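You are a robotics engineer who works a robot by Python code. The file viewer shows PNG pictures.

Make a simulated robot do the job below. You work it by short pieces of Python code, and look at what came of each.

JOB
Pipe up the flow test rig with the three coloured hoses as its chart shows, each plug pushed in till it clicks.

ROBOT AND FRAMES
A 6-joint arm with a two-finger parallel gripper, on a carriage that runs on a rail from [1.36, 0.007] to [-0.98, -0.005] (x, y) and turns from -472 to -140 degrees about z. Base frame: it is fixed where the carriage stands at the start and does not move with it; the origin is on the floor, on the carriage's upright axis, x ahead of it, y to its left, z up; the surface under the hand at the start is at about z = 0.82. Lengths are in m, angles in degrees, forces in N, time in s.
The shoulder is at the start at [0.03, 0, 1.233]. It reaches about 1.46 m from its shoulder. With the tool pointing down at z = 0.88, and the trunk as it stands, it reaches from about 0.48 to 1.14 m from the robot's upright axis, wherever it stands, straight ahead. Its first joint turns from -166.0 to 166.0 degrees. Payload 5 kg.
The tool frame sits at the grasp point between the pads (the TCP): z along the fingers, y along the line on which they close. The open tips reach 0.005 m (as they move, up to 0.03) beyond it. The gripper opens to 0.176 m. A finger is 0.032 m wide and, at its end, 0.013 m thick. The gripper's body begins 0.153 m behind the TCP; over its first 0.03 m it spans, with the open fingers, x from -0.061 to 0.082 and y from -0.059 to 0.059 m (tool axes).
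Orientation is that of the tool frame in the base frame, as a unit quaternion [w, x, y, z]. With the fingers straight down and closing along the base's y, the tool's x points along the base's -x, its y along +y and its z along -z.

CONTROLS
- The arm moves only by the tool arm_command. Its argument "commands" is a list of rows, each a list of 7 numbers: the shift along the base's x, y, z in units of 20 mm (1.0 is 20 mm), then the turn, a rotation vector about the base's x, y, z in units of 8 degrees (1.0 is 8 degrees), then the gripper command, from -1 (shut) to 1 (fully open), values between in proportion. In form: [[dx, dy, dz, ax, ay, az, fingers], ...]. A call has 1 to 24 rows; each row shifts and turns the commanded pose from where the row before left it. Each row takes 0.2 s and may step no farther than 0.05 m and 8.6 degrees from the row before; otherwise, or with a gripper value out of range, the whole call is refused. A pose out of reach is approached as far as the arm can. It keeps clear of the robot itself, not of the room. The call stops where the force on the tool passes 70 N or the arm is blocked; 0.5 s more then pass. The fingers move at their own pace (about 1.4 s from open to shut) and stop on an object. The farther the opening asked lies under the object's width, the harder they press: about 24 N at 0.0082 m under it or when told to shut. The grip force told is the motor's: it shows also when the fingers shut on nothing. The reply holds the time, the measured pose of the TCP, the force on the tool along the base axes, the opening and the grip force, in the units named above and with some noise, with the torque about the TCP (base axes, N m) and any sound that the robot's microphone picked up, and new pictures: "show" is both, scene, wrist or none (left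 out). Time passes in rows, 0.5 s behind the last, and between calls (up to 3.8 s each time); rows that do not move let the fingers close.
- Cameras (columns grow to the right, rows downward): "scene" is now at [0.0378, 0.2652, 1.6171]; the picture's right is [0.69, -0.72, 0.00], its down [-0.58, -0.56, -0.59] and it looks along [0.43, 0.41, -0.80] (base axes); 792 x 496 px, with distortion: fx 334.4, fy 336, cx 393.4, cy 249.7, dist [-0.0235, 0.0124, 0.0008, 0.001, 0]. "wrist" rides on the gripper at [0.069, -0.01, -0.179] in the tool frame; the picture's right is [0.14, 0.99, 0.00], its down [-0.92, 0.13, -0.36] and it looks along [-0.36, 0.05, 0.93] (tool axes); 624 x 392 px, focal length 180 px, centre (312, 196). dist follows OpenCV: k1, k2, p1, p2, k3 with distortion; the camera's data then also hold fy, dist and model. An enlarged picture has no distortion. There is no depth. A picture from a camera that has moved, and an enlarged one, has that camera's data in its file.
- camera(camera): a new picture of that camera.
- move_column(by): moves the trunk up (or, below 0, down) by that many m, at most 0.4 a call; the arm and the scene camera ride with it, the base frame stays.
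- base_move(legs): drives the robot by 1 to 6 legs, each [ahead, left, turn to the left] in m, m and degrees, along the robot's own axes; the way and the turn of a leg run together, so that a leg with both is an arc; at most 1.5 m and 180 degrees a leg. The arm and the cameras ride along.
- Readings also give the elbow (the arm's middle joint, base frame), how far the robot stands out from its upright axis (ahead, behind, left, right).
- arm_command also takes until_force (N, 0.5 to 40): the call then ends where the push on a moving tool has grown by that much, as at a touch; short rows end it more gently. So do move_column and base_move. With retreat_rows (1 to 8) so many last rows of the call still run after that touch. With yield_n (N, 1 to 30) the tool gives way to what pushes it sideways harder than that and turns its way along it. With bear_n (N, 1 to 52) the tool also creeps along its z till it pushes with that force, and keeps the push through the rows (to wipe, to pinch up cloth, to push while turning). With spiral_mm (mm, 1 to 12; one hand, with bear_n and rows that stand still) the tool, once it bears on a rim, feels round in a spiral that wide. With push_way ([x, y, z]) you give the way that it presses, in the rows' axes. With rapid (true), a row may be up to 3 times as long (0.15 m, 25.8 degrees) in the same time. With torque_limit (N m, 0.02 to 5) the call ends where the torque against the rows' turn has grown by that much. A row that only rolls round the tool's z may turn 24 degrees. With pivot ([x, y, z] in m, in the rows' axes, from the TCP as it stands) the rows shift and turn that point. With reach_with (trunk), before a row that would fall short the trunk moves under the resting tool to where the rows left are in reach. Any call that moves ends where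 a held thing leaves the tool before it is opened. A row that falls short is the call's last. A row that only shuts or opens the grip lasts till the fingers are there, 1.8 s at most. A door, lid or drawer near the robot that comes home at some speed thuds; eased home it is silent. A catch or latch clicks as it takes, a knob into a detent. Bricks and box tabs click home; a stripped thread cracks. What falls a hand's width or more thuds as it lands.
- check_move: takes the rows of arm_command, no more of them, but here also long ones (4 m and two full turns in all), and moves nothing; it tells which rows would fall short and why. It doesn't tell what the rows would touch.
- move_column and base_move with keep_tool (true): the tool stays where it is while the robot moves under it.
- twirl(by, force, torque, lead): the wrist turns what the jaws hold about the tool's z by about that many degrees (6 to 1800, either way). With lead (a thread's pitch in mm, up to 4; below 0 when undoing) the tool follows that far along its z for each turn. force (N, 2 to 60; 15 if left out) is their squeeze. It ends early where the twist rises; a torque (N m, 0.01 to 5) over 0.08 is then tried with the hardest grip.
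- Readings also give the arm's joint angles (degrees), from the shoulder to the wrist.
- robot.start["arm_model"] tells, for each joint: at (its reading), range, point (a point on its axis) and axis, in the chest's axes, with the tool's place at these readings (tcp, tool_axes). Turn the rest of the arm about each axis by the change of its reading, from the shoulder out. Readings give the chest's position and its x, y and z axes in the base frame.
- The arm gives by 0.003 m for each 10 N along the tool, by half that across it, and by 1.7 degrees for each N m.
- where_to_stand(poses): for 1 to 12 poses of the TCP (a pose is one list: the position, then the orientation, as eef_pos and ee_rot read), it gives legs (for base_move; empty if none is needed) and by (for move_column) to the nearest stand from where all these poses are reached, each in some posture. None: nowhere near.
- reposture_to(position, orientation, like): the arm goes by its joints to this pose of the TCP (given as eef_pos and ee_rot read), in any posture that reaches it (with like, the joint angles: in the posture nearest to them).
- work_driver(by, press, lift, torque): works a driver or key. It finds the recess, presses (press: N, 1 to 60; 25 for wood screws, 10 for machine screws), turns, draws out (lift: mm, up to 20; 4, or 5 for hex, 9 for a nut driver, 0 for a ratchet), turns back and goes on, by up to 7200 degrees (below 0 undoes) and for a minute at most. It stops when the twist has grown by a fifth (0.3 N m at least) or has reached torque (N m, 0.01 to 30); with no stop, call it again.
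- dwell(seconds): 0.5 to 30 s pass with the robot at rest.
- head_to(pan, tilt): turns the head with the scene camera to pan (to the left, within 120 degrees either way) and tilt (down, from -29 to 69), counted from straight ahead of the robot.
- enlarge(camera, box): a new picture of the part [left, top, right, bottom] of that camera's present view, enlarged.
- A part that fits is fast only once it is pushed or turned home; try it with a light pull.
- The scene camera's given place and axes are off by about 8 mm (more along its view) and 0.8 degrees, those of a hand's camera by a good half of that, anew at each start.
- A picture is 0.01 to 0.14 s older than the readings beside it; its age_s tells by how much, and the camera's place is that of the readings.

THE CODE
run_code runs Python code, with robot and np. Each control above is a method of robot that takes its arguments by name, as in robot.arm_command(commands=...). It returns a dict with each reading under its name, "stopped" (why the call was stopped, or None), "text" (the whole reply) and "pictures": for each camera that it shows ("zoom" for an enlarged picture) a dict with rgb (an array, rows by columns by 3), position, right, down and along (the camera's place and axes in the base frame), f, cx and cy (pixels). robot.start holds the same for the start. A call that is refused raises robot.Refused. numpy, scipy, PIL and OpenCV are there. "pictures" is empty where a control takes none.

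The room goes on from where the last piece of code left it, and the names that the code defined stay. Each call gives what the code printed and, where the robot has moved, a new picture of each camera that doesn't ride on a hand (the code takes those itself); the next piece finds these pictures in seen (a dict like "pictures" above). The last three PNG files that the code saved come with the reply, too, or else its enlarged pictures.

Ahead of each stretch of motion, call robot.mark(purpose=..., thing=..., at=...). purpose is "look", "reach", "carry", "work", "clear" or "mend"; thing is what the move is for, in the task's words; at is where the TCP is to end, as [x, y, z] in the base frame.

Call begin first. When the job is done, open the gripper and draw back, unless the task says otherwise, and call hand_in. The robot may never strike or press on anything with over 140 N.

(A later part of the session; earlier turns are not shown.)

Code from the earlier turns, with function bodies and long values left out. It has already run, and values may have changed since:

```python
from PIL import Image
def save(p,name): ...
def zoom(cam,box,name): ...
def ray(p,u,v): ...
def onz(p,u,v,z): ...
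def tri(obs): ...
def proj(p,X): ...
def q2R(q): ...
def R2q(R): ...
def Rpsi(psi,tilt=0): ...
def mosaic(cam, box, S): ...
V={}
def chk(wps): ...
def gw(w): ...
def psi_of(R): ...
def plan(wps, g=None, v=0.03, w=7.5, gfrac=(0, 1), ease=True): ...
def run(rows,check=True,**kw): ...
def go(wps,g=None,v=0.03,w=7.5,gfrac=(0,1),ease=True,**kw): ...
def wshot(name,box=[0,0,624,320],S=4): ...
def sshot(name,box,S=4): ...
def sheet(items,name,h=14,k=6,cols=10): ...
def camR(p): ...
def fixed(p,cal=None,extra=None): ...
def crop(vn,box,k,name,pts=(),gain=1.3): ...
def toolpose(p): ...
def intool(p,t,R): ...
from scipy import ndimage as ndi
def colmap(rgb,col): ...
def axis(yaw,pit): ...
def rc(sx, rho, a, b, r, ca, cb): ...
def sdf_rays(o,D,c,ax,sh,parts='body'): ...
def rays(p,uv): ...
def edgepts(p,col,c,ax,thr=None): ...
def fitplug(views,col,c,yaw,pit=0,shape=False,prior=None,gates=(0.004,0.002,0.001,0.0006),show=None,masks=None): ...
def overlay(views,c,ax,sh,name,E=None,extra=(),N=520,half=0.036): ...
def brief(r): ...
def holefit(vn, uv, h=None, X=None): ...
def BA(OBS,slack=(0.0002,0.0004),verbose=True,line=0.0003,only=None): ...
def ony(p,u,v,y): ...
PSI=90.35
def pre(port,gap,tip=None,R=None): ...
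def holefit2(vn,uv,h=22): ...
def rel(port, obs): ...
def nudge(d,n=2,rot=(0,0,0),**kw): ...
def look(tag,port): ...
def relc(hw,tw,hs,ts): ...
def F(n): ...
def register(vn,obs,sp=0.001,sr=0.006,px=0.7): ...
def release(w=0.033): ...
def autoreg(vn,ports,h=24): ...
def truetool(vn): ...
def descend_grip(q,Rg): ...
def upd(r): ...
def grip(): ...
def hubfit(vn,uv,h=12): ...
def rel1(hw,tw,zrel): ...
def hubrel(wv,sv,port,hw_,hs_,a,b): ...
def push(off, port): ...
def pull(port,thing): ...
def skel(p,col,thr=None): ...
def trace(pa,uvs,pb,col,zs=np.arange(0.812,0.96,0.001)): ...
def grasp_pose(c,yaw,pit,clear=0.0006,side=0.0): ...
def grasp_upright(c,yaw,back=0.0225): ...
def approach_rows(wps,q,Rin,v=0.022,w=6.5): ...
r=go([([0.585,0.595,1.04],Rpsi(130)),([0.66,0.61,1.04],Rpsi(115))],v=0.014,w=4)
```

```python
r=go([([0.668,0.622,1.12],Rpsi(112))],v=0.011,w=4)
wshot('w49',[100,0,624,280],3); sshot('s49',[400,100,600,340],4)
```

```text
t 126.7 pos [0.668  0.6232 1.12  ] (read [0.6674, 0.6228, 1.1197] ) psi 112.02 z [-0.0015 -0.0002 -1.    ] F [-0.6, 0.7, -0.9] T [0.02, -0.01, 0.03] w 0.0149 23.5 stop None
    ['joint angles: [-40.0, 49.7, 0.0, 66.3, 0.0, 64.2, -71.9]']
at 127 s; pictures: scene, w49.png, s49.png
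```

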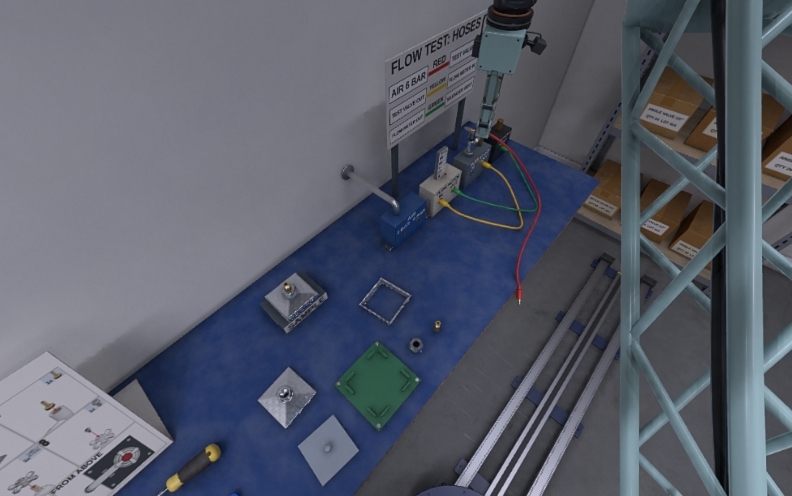

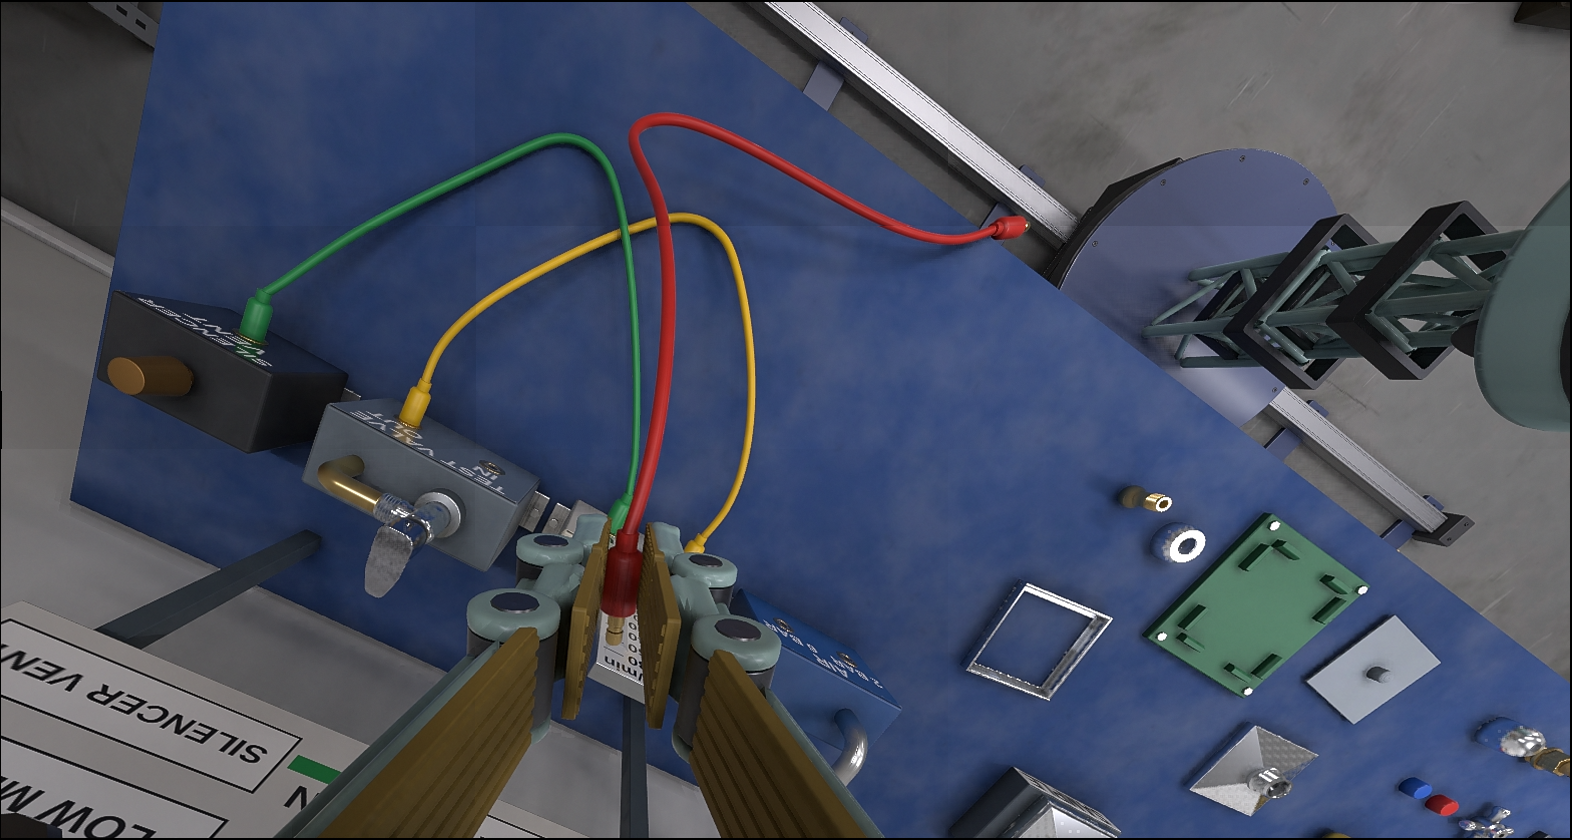

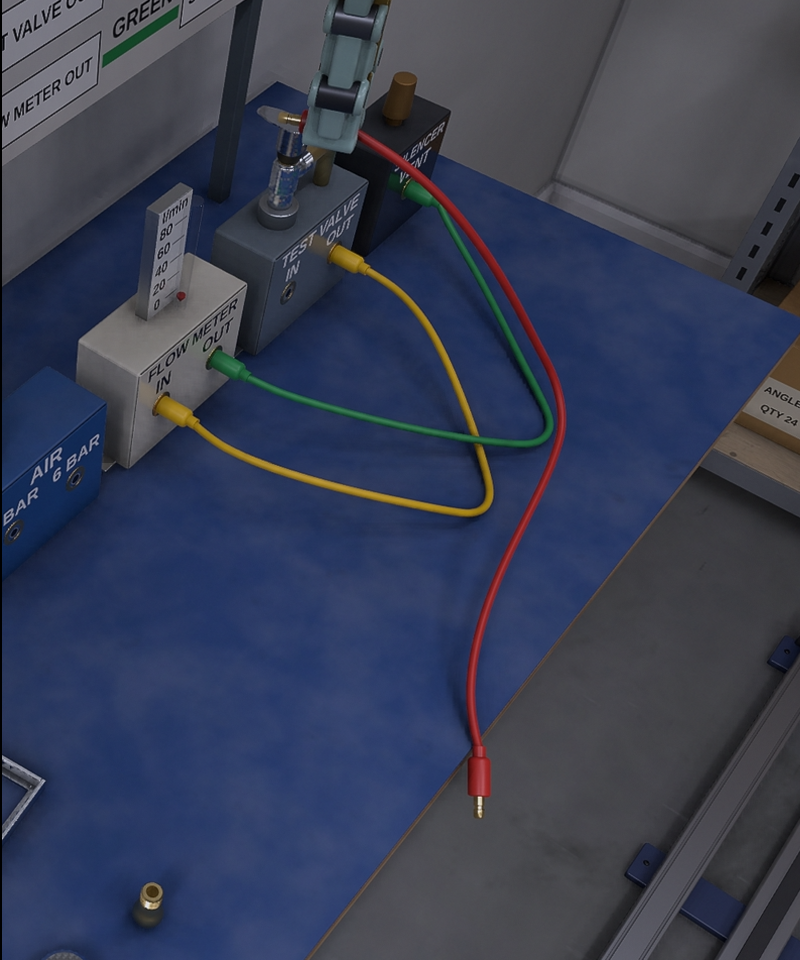

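```python
print(tri([(F('w49'),1028,225),(F('s49'),479,815)]),tri([(F('w49'),993,232),(F('s49'),479,747)]))
trace(F('s49'),[(400,163),(460,228),(510,300),(552,375),(559,430),(540,490),(505,565),(478,640),(472,710)],F('w49'),'r',np.arange(0.80,1.1,0.001))
sshot('s50',[490,265,556,310],6); wshot('w50',[400,50,470,100],6)
a=crop('s50',[80,0,300,260],3,None); b=crop('w50',[100,50,320,270],780/220,None)
Image.fromarray(np.hstack([a,b[:a.shape[0]]]) if b.shape[0]>=a.shape[0] else np.hstack([a[:b.shape[0]],b])).save('a.png')
```

```text
(array([0.4821, 0.3071, 0.792 ]), [np.float64(0.0006957014066574204), np.float64(0.0006957014066573484)]) (array([0.5124, 0.334 , 0.8148]), [np.float64(0.0008610007439268582), np.float64(0.0008610007439268483)])
(400, 163) [0.6823 0.5765 1.08  ] 1.4
(460, 228) [0.7005 0.5302 1.041 ] 0.5
(510, 300) [0.6457 0.465  1.051 ] 0.2
(552, 375) [0.716  0.4385 0.953 ] 0.2
(559, 430) [0.7716 0.4293 0.861 ] 0.3
(540, 490) [0.6901 0.4065 0.877 ] 0.4
(505, 565) [0.6262 0.3929 0.86  ] 0.2
(478, 640) [0.5707 0.3762 0.841 ] 0.3
(472, 710) [0.5307 0.3515 0.822 ] 0.4
at 127 s; pictures: s50.png, w50.png, a.png
```

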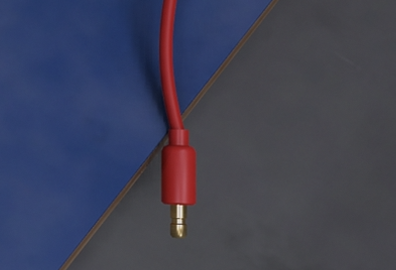

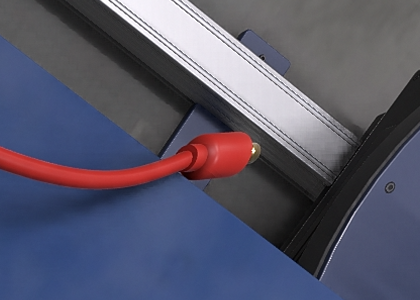

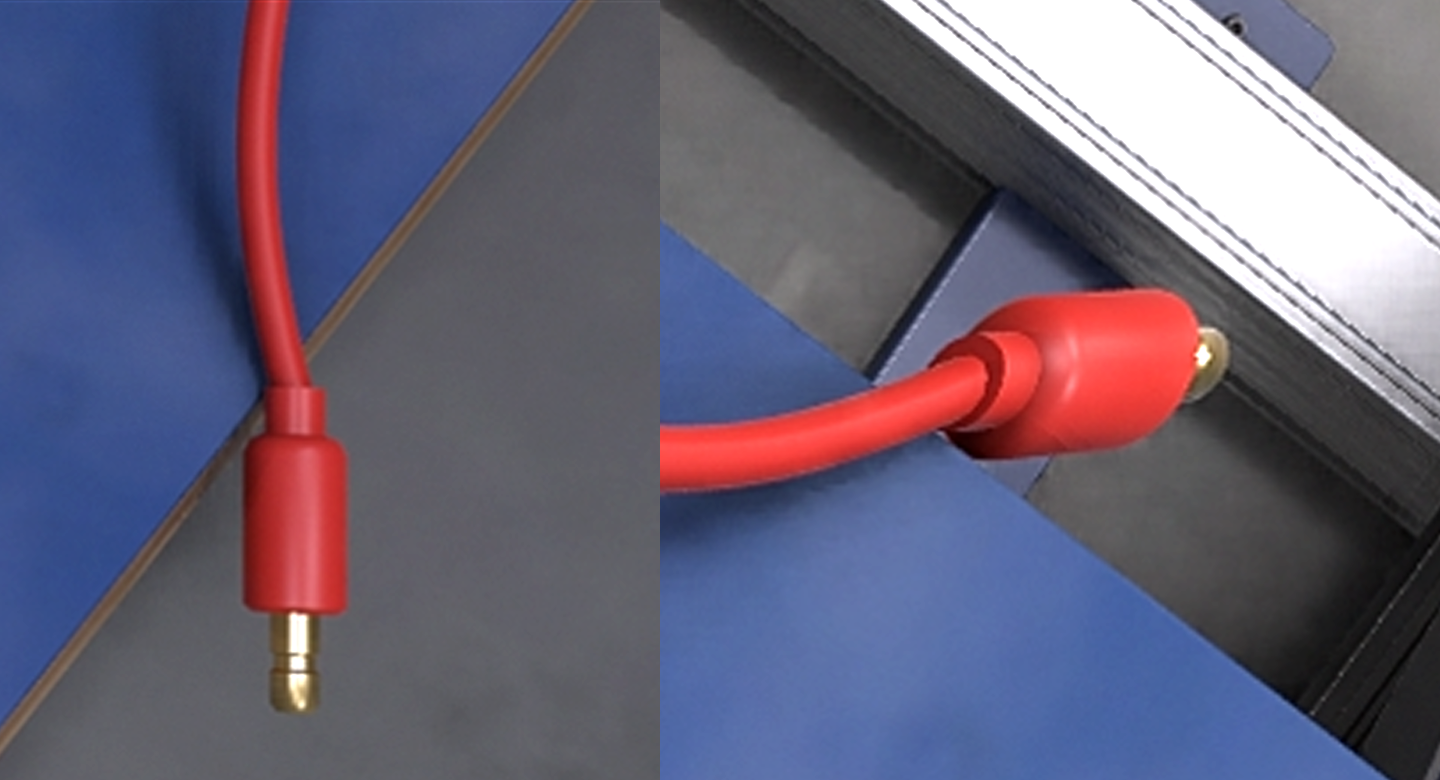

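```python
robot.mark(purpose='mend',thing="lift the red hose's loose plug off the bench edge",at=[0.645,0.56,1.225])
r=go([([0.645,0.56,1.225],Rpsi(112))],v=0.011,w=4)
wshot('w51',[200,0,520,260],3); sshot('s51',[400,80,600,340],4)
```

```text
t 130.0 pos [0.6457 0.5583 1.2261] (read [0.6456, 0.5582, 1.2266] ) psi 112.07 z [-0.0004  0.0009 -1.    ] F [0.3, -0.2, 0.4] T [0.01, 0.07, -0.03] w 0.0149 23.5 stop None
    ['joint angles: [-37.9, 40.5, 0.0, 72.0, 0.1, 67.6, -74.1]']
at 130 s; pictures: scene, w51.png, s51.png
```

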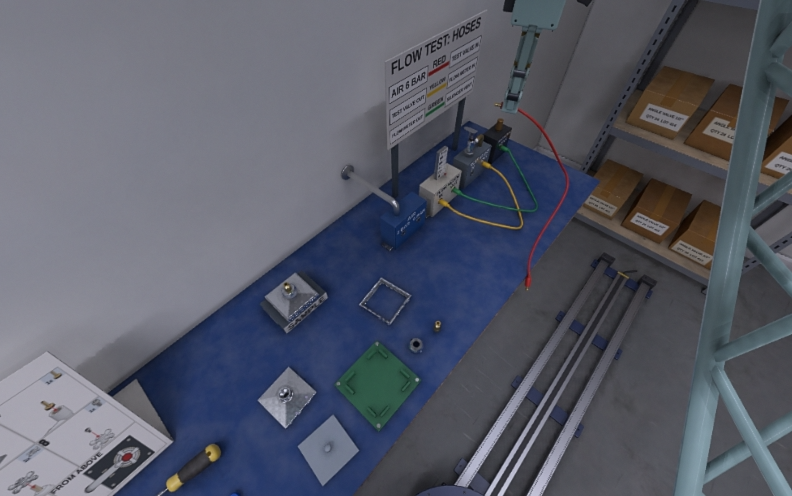

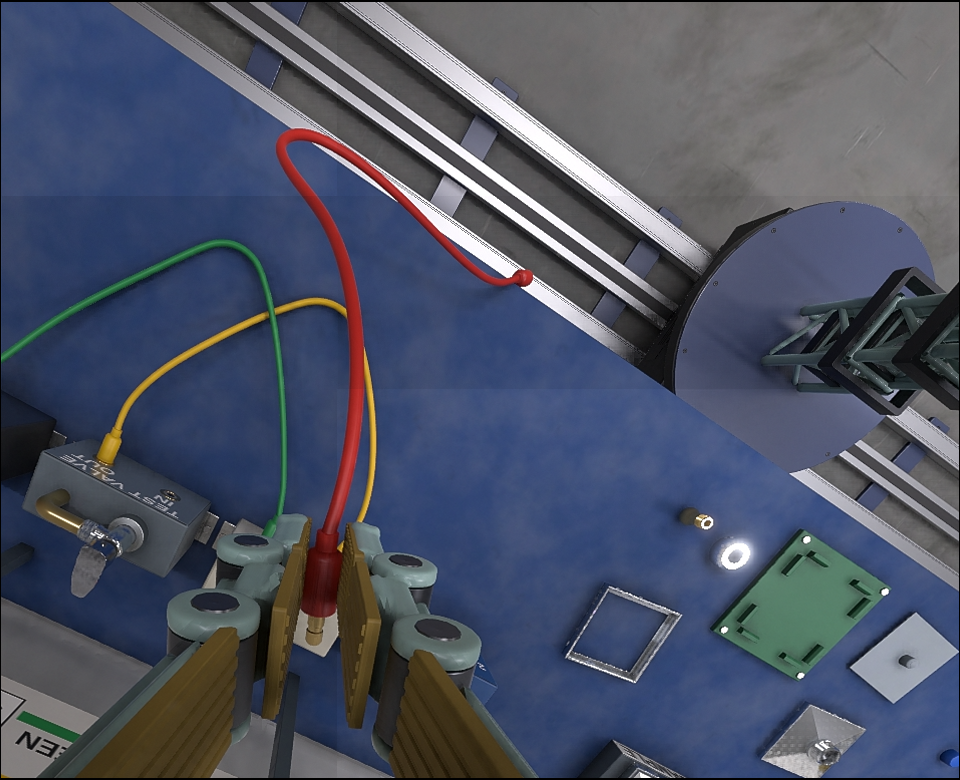

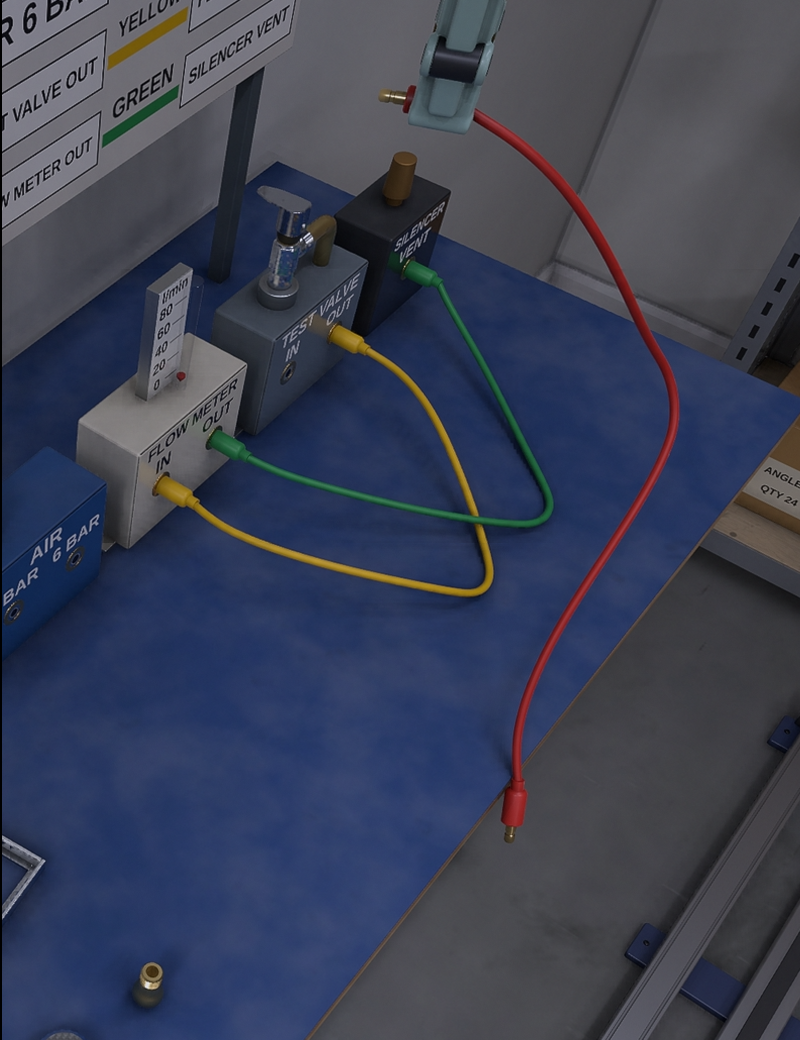

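```python
sshot('s52',[495,255,561,300],6); wshot('w52',[340,70,410,115],6)
a=crop('s52',[100,20,300,270],3,None); b=crop('w52',[100,10,300,260],3,None)
Image.fromarray(np.hstack([a,b])).save('a.png')
print(tri([(F('w51'),526,278),(F('s51'),509,839)]),tri([(F('w51'),519,280),(F('s51'),517,780)]))
```

```text
(array([0.5516, 0.3158, 0.7688]), [np.float64(0.0006551866758300598), np.float64(0.0006551866758299961)]) (array([0.5654, 0.3331, 0.814 ]), [np.float64(0.00027608915746478094), np.float64(0.000276089157464816)])
at 130 s; pictures: s52.png, w52.png, a.png
```

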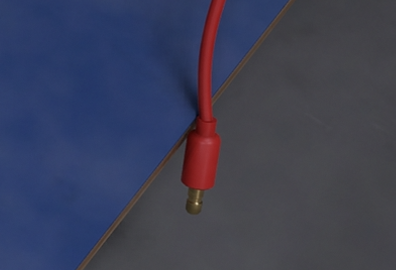

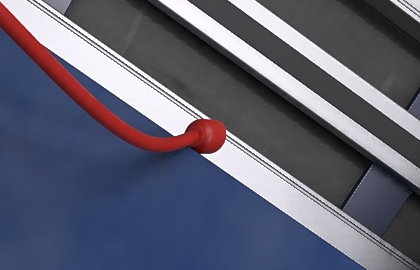

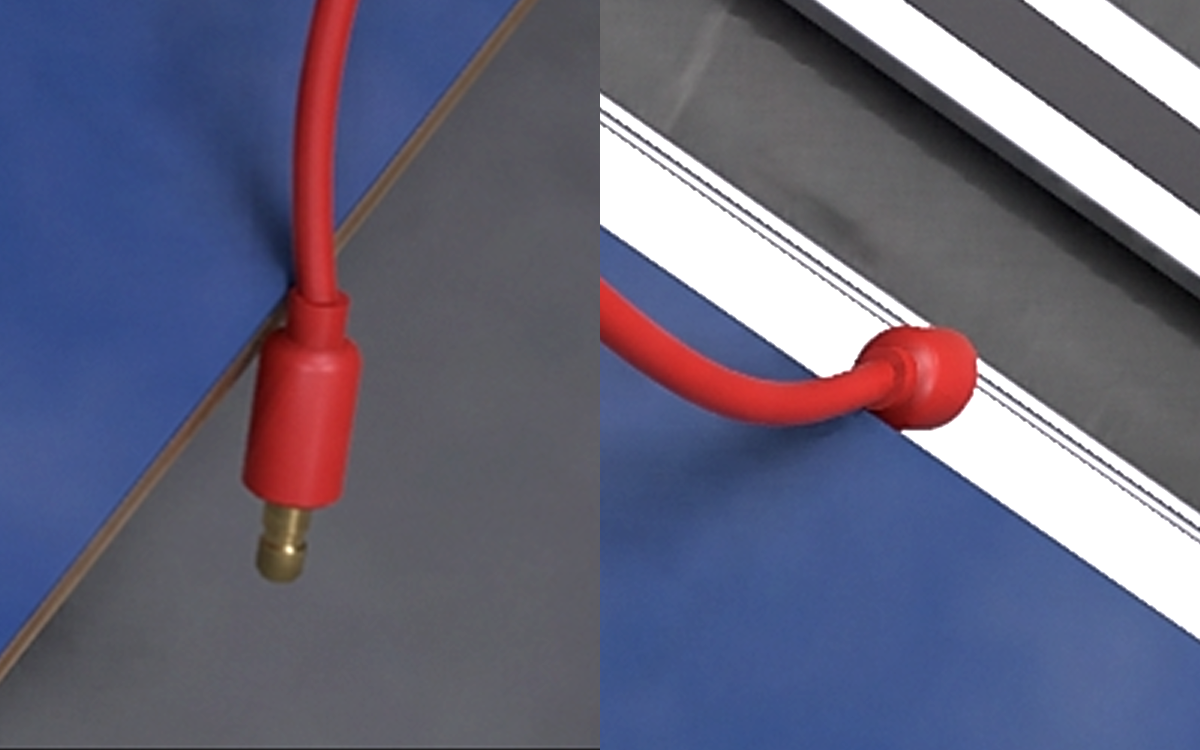

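```python
robot.mark(purpose='mend',thing="lift the red hose's loose plug off the bench edge",at=[0.615,0.535,1.295])
r=go([([0.615,0.535,1.295],Rpsi(112))],v=0.008,w=4)
print(r['text'][-300:])
wshot('w53',[270,30,478,160],3); sshot('s53',[400,60,600,340],3)
```

```text
t 132.6 pos [0.6151 0.536  1.2949] (read [0.6156, 0.5359, 1.2946] ) psi 112.11 z [ 0.      0.0005 -1.    ] F [0.2, -0.1, -1.0] T [0.08, 0.01, 0.0] w 0.0149 23.4 stop None
    ['joint angles: [-37.9, 35.1, 0.0, 73.9, 0.0, 71.0, -74.0]']
he tool's z of: [240.0, -90.0]
trunk travel left (down, up): [-0.2, 0.15]
robot x, y, heading: [-0.1008, 0.0008, 0.3]
stands out: [1.691, 1.11, 0.599, 0.247]
chest position: [-0.0995, -0.0004, 1.2335]
chest axes: [[1.0, 0.0017, 0.0], [-0.0017, 1.0, 0.0], [0.0, 0.0, 1.0]]
head pan, tilt: [43.7, 53.5]
at 133 s; pictures: scene, w53.png, s53.png
```

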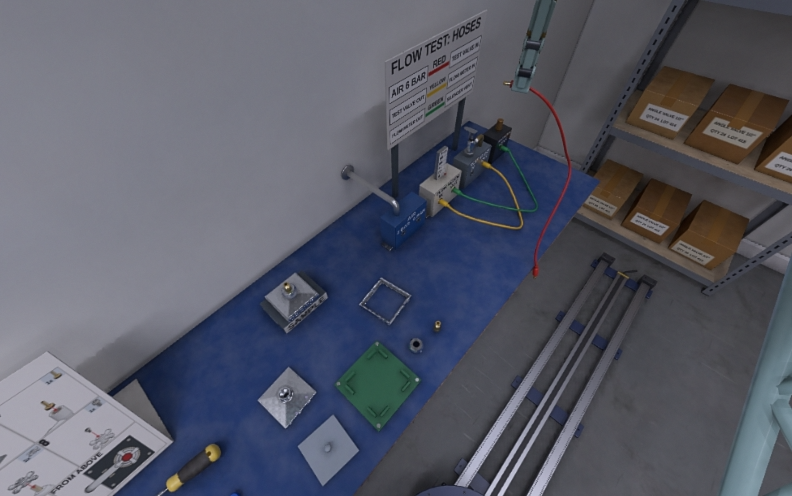

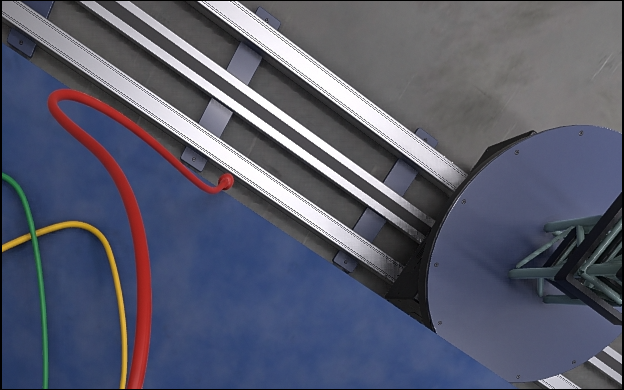

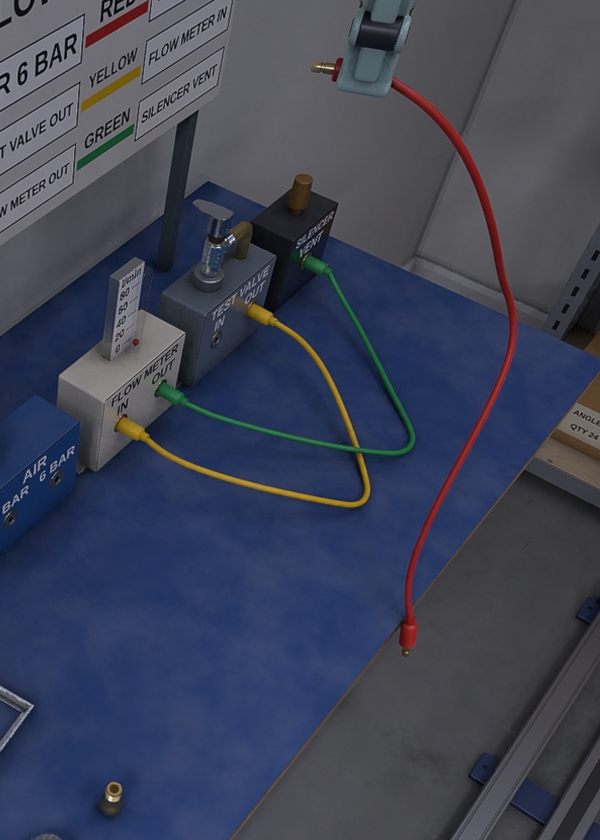

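```python
sshot('s54',[502,245,568,290],6); wshot('w54',[312,68,382,113],6)
a=crop('s54',[100,20,300,270],3,None); b=crop('w54',[100,10,300,260],3,None)
Image.fromarray(np.hstack([a,b])).save('a.png')
print(tri([(F('w53'),228,181),(F('s53'),406,653)]),tri([(F('w53'),224,184),(F('s53'),409,617)]))
wshot('w55',[260,30,468,220],3)
trace(F('s53'),[(420,101),(460,145),(488,210),(503,270),(513,320),(500,380),(470,450),(435,510),(413,570)],F('w55'),'r',np.arange(0.80,1.28,0.001))
```

```text
(array([0.5978, 0.3195, 0.7766]), [np.float64(0.0005105664442822064), np.float64(0.0005105664442820964)]) (array([0.6028, 0.3339, 0.8197]), [np.float64(6.920432104030427e-05), np.float64(6.920432104039998e-05)])
(420, 101) [0.6271 0.4969 1.259 ] 1.3
(460, 145) [0.6417 0.4648 1.233 ] 0.5
(488, 210) [0.669 0.436 1.181] 0.5
(503, 270) [0.7148 0.4172 1.112 ] 0.3
(513, 320) [0.7175 0.3932 1.073 ] 0.1
(500, 380) [0.7173 0.38   1.015 ] 0.2
(470, 450) [0.7618 0.3808 0.892 ] 0.2
(435, 510) [0.7255 0.3775 0.835 ] 0.2
(413, 570) [0.6226 0.3539 0.857 ] 0.2
at 133 s; pictures: w54.png, a.png, w55.png
```

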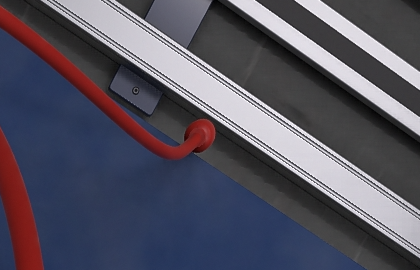

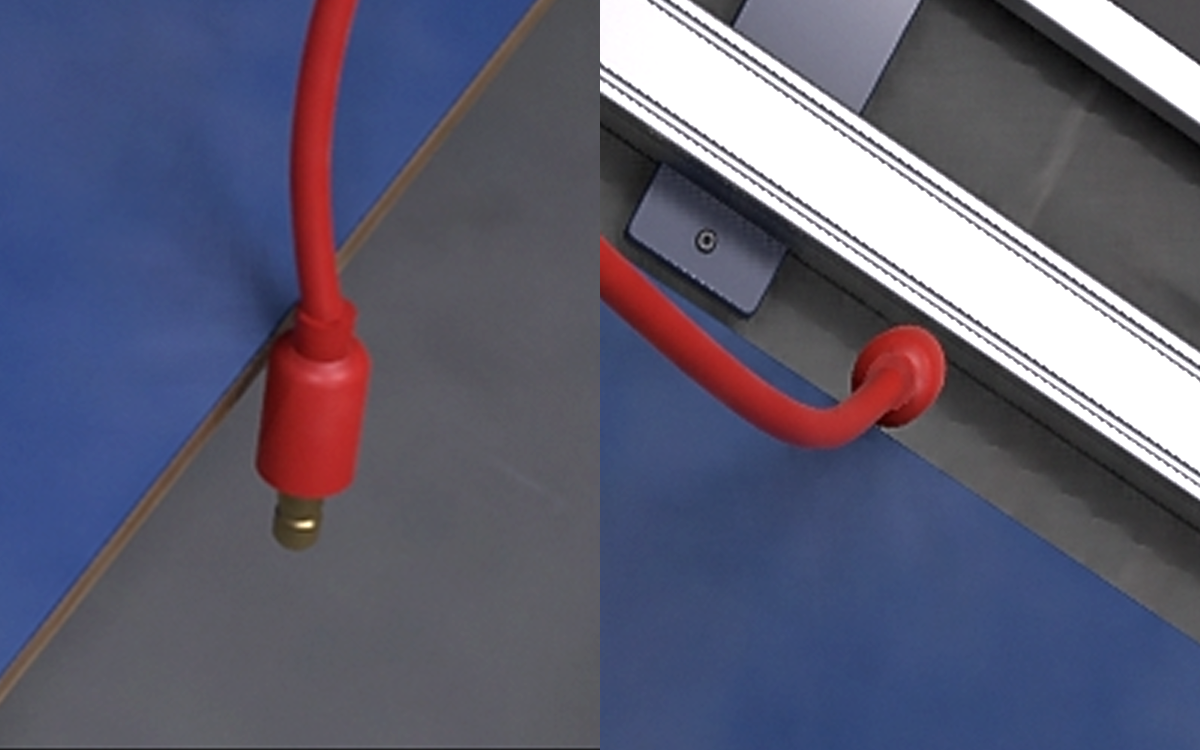

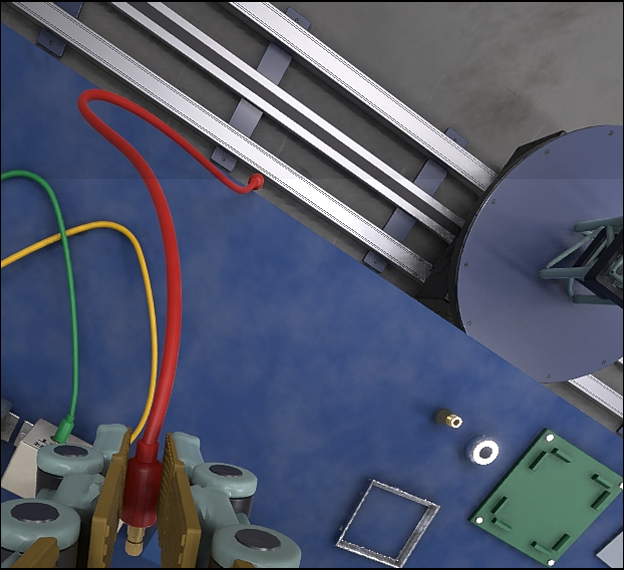

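```python
robot.mark(purpose='mend',thing="lift the red hose's loose plug off the bench edge",at=[0.612,0.55,1.35])
r=go([([0.612,0.55,1.35],Rpsi(112))],v=0.006,w=4,until_force=3)
wshot('w56',[260,30,468,220],3); sshot('s56',[400,40,600,340],3)
```

```text
t 135.5 pos [0.6112 0.5489 1.3497] (read [0.6107, 0.5488, 1.3495] ) psi 112.15 z [-0.0008  0.0005 -1.    ] F [-0.2, 0.4, -1.0] T [0.04, -0.02, -0.02] w 0.0149 23.7 stop None
    ['joint angles: [-38.8, 34.7, 0.0, 67.9, 0.0, 77.4, -73.2]']
at 136 s; pictures: scene, w56.png, s56.png
```

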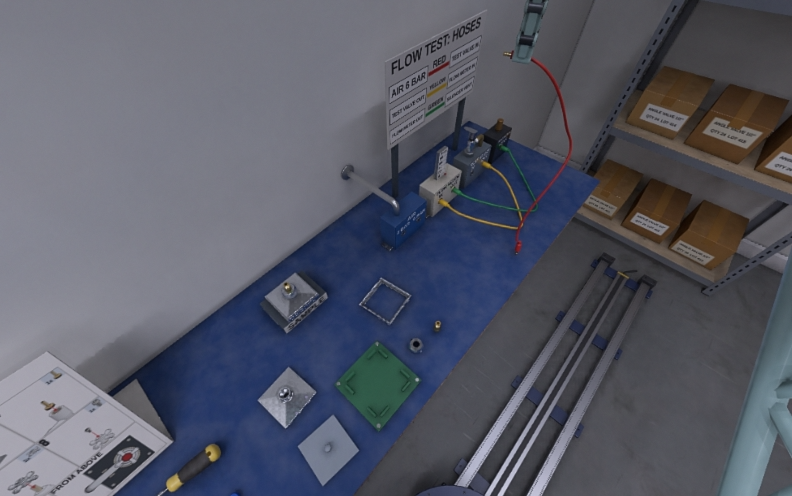

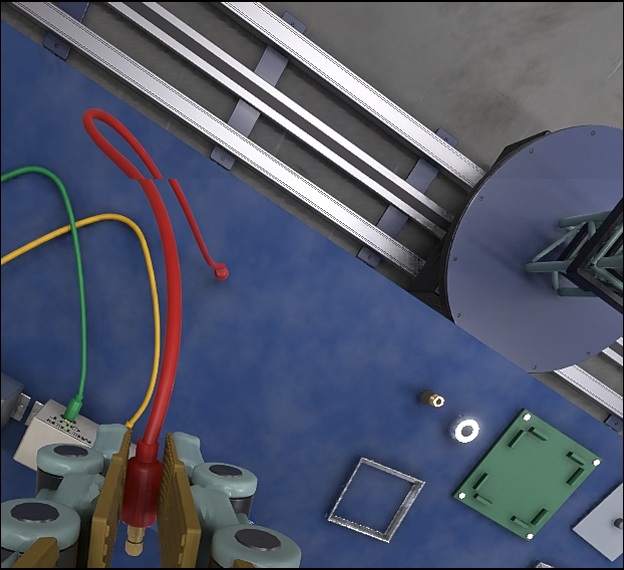

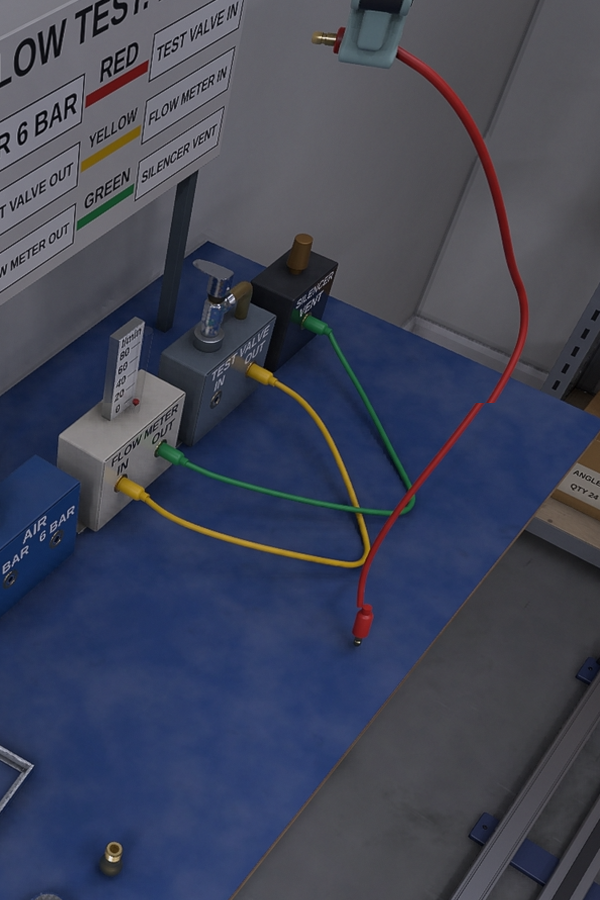

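```python
for i in range(3):
    wshot('w57',[300,90,404,155],6); sshot('s57',[470,210,602,293],6)
    m,_=colmap(V['w57']['rgb'],'r'); m2,_=colmap(V['s57']['rgb'],'r')
    def blob(m):
        d=ndi.distance_transform_edt(ndi.binary_fill_holes(m>0.33)); v,u=np.unravel_index(d.argmax(),d.shape); return u,v
    m[:,:130]=0
    print(tri([(F('w57'),*blob(m)),(F('s57'),*blob(m2))]))
```

```text
(array([0.5972, 0.4252, 0.8594]), [np.float64(0.005660635901926864), np.float64(0.005660635901926795)])
(array([0.5904, 0.4167, 0.8572]), [np.float64(0.001317185188486445), np.float64(0.0013171851884865005)])
(array([0.5956, 0.4204, 0.851 ]), [np.float64(0.00015263533410494445), np.float64(0.00015263533410478684)])
at 142 s; pictures: w57.png, s57.png
```

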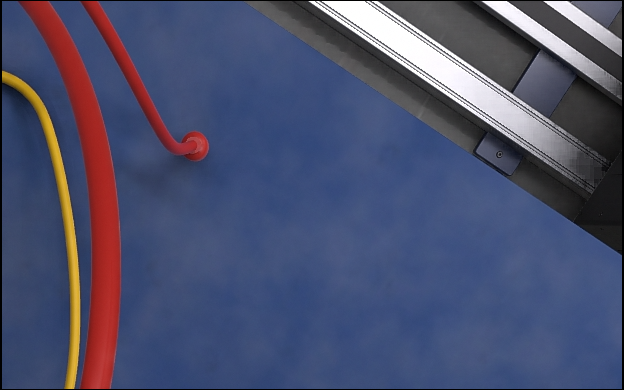

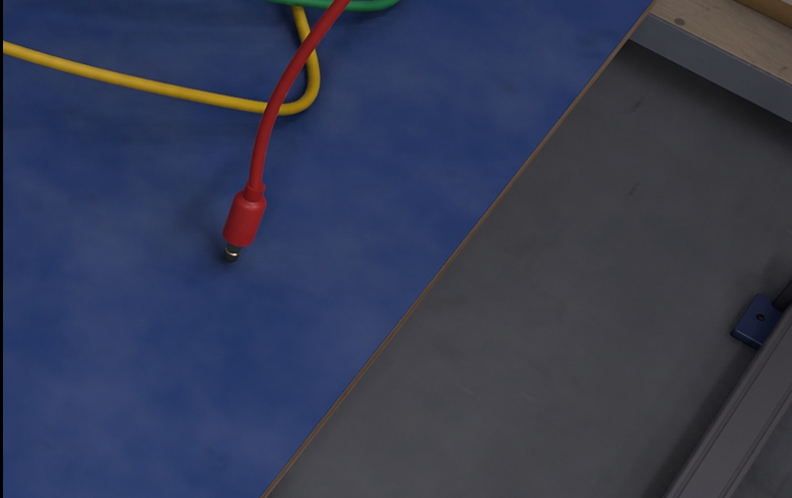

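```python
robot.mark(purpose='carry',thing='red hose plug to TEST VALVE IN',at=[0.761,0.654,0.892])
r=go([([0.575,0.61,1.345],Rpsi(104)),([0.578,0.618,1.27],Rpsi(102)),([0.62,0.615,1.14],Rpsi(100)),([0.69,0.61,1.01],Rpsi(96))],v=0.019,w=3)
wshot('w58',[130,0,624,260],3); sshot('s58',[390,120,590,300],4)
```

```text
t 147.2 pos [0.6901 0.6097 1.0101] (read [0.6893, 0.6104, 1.0102] ) psi 95.83 z [ 0.0026  0.0006 -1.    ] F [0.4, -0.3, 0.5] T [0.02, 0.05, 0.01] w 0.0149 23.5 stop None
    ['joint angles: [-38.7, 55.1, 0.0, 68.6, -0.1, 56.2, -57.0]']
at 147 s; pictures: scene, w58.png, s58.png
```

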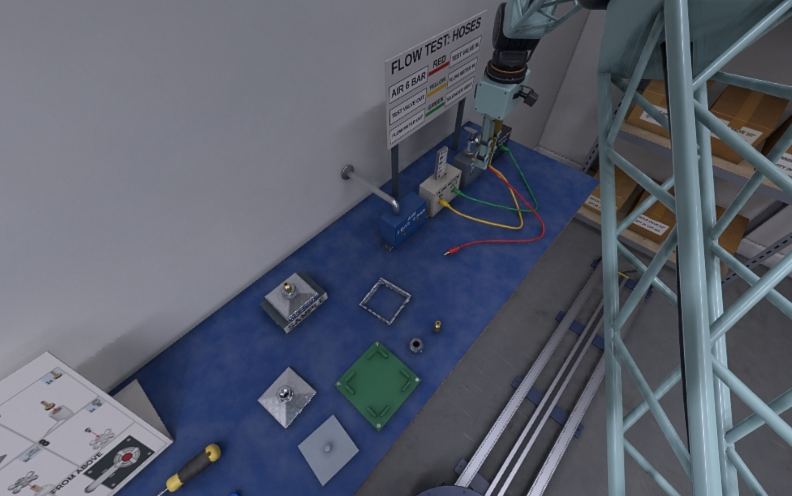

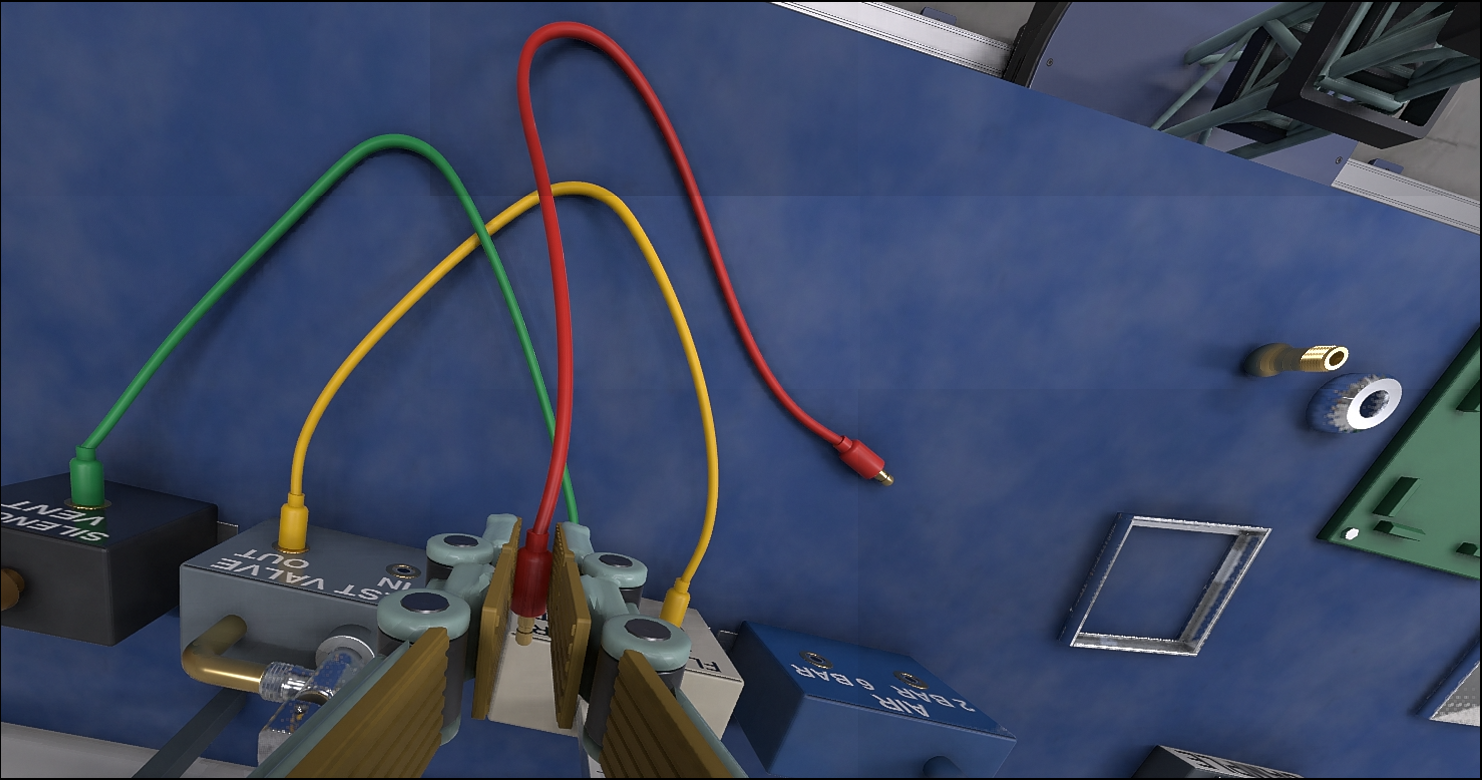

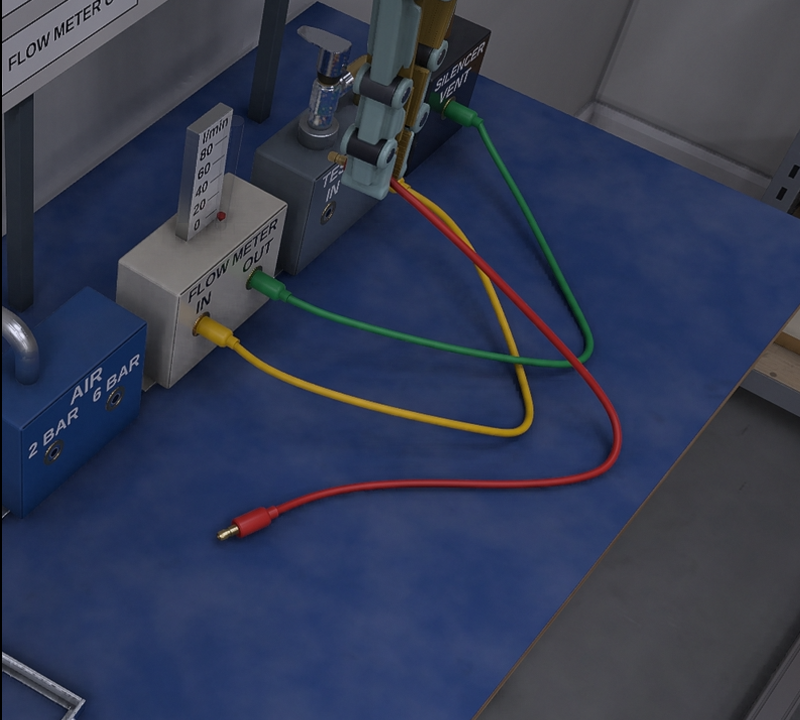

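```python
TIP=np.array([-0.0385,0.0003,0.0287]); Rin=Rpsi(PSI,-1.0)
q=pre('vin',0.008,TIP,Rin); print(q)
r=run(approach_rows([([0.745,0.612,0.935],Rpsi(92,-0.5))],q,Rin))
look('59','vin')
```

```text
[0.7617 0.6286 0.8921]
t 149.7 pos [0.7627 0.629  0.892 ] (read [0.7623, 0.6291, 0.8925] ) psi 90.20 z [-0.0003  0.0152 -0.9999] F [0.2, -0.4, -0.7] T [-0.05, -0.03, 0.04] w 0.0149 23.7 stop None
    ['joint angles: [-36.8, 67.8, 0.0, 54.4, 0.9, 57.4, -53.8]']
crop ('w59', 's59', 313, 240, 'vin')
at 150 s; pictures: scene, w59.png, s59.png, a.png
```

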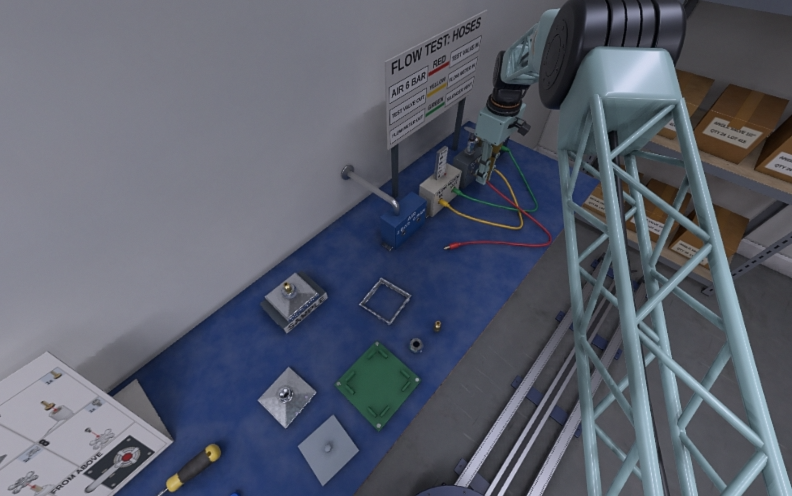

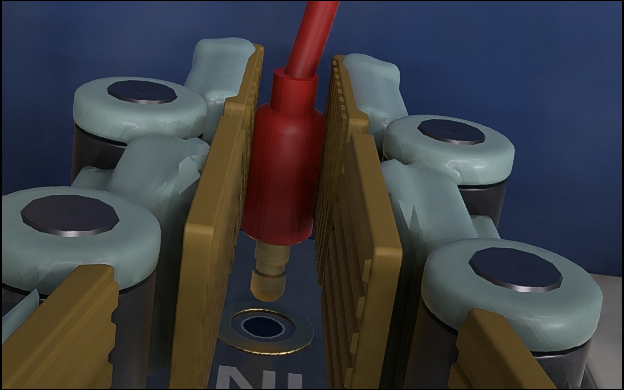

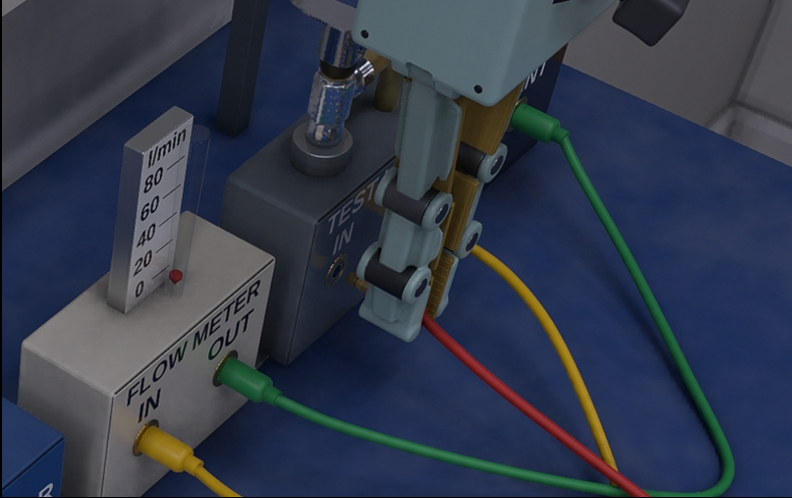

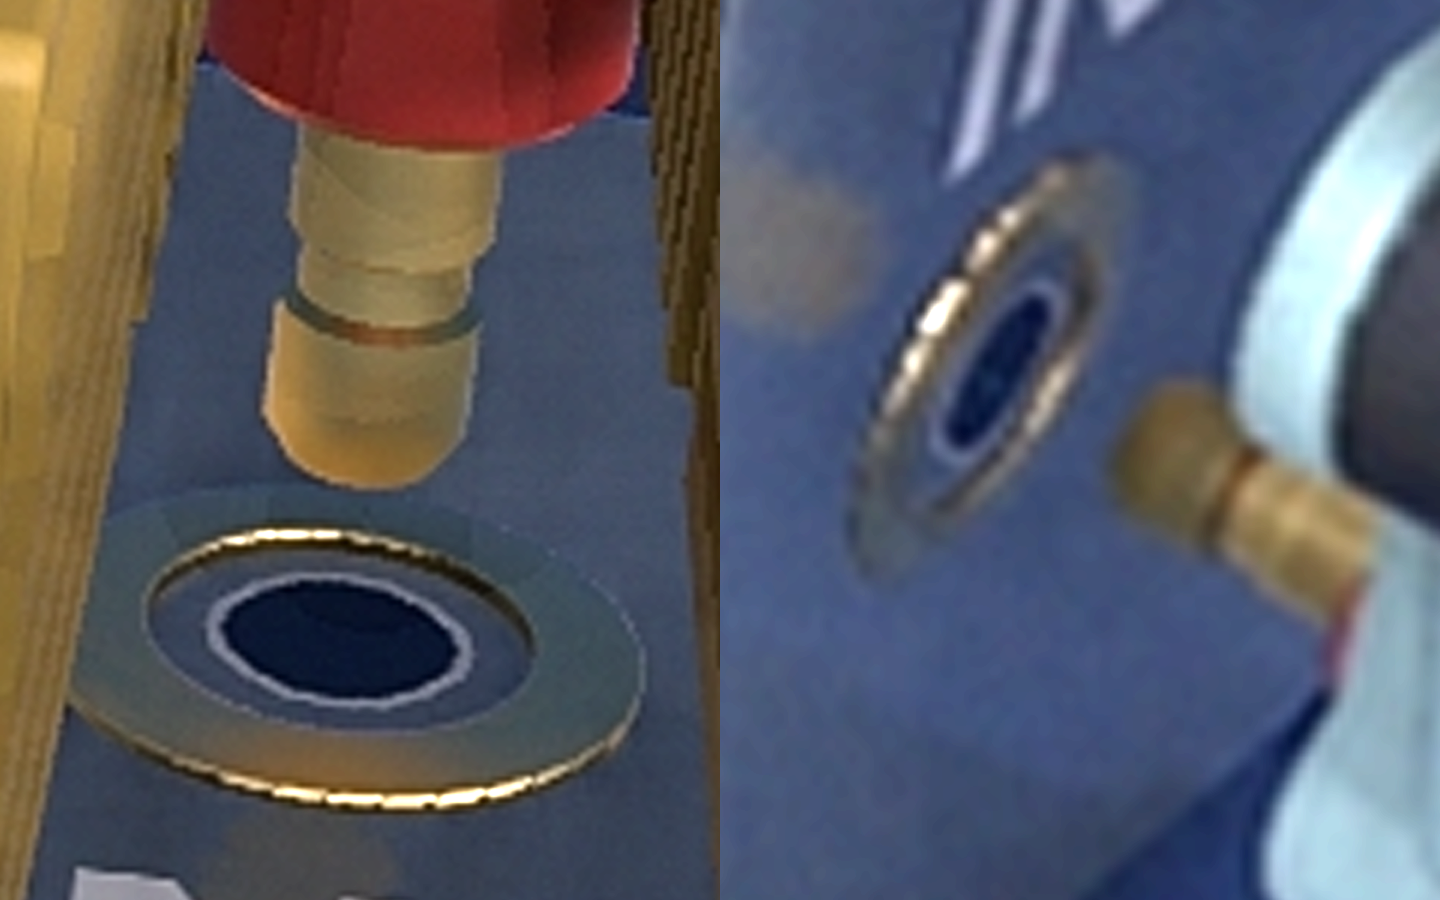

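```python
d=relc((340,641),(367,393),(998,371),(1182,454))
if abs(d[0])<2.5 and abs(d[2])<2.5:
    robot.mark(purpose='work',thing='push red plug into TEST VALVE IN',at=[0.762,0.652,0.892])
    r,ok=push(d,'vin'); print(ok)
    look('60','vin')
```

```text
dome centre - socket, mm [  0.2943 -10.1553   0.4337] [0.15 0.15]
t 151.2 pos [0.7623 0.6421 0.8914] (read [0.7614, 0.6418, 0.8914] ) psi 90.17 z [-0.0012  0.0115 -0.9999] F [0.3, -4.0, 1.3] T [-0.14, -0.02, 0.01] w 0.0149 23.2 stop None
    ['joint angles: [-37.4, 68.8, 0.0, 51.9, 0.7, 59.0, -53.1]']
depth 6.169351061232278
t 154.0 pos [0.762  0.6536 0.8908] (read [0.7624, 0.6526, 0.8907] ) psi 90.28 z [-0.0055 -0.0025 -1.    ] F [1.6, -5.5, 1.2] T [-0.15, 0.04, -0.01] w 0.0149 23.3 stop stopped in row 10: the force on the tool changed by as much as was asked; the commanded pose now lies on the row's line, as far along as the tool got
    ['joint angles: [-38.0, 70.1, 0.0, 48.8, 0.2, 61.4, -52.2]', 'heard: snap', "stopped in row 10: the force on the tool changed by as much as was asked; the commanded pose now lies on the row's line, as far along as the tool got"]
depth 17.615721721075165
True
crop ('w60', 's60', 308, 240, 'vin')
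at 154 s; pictures: scene, w60.png, s60.png, a.png
```

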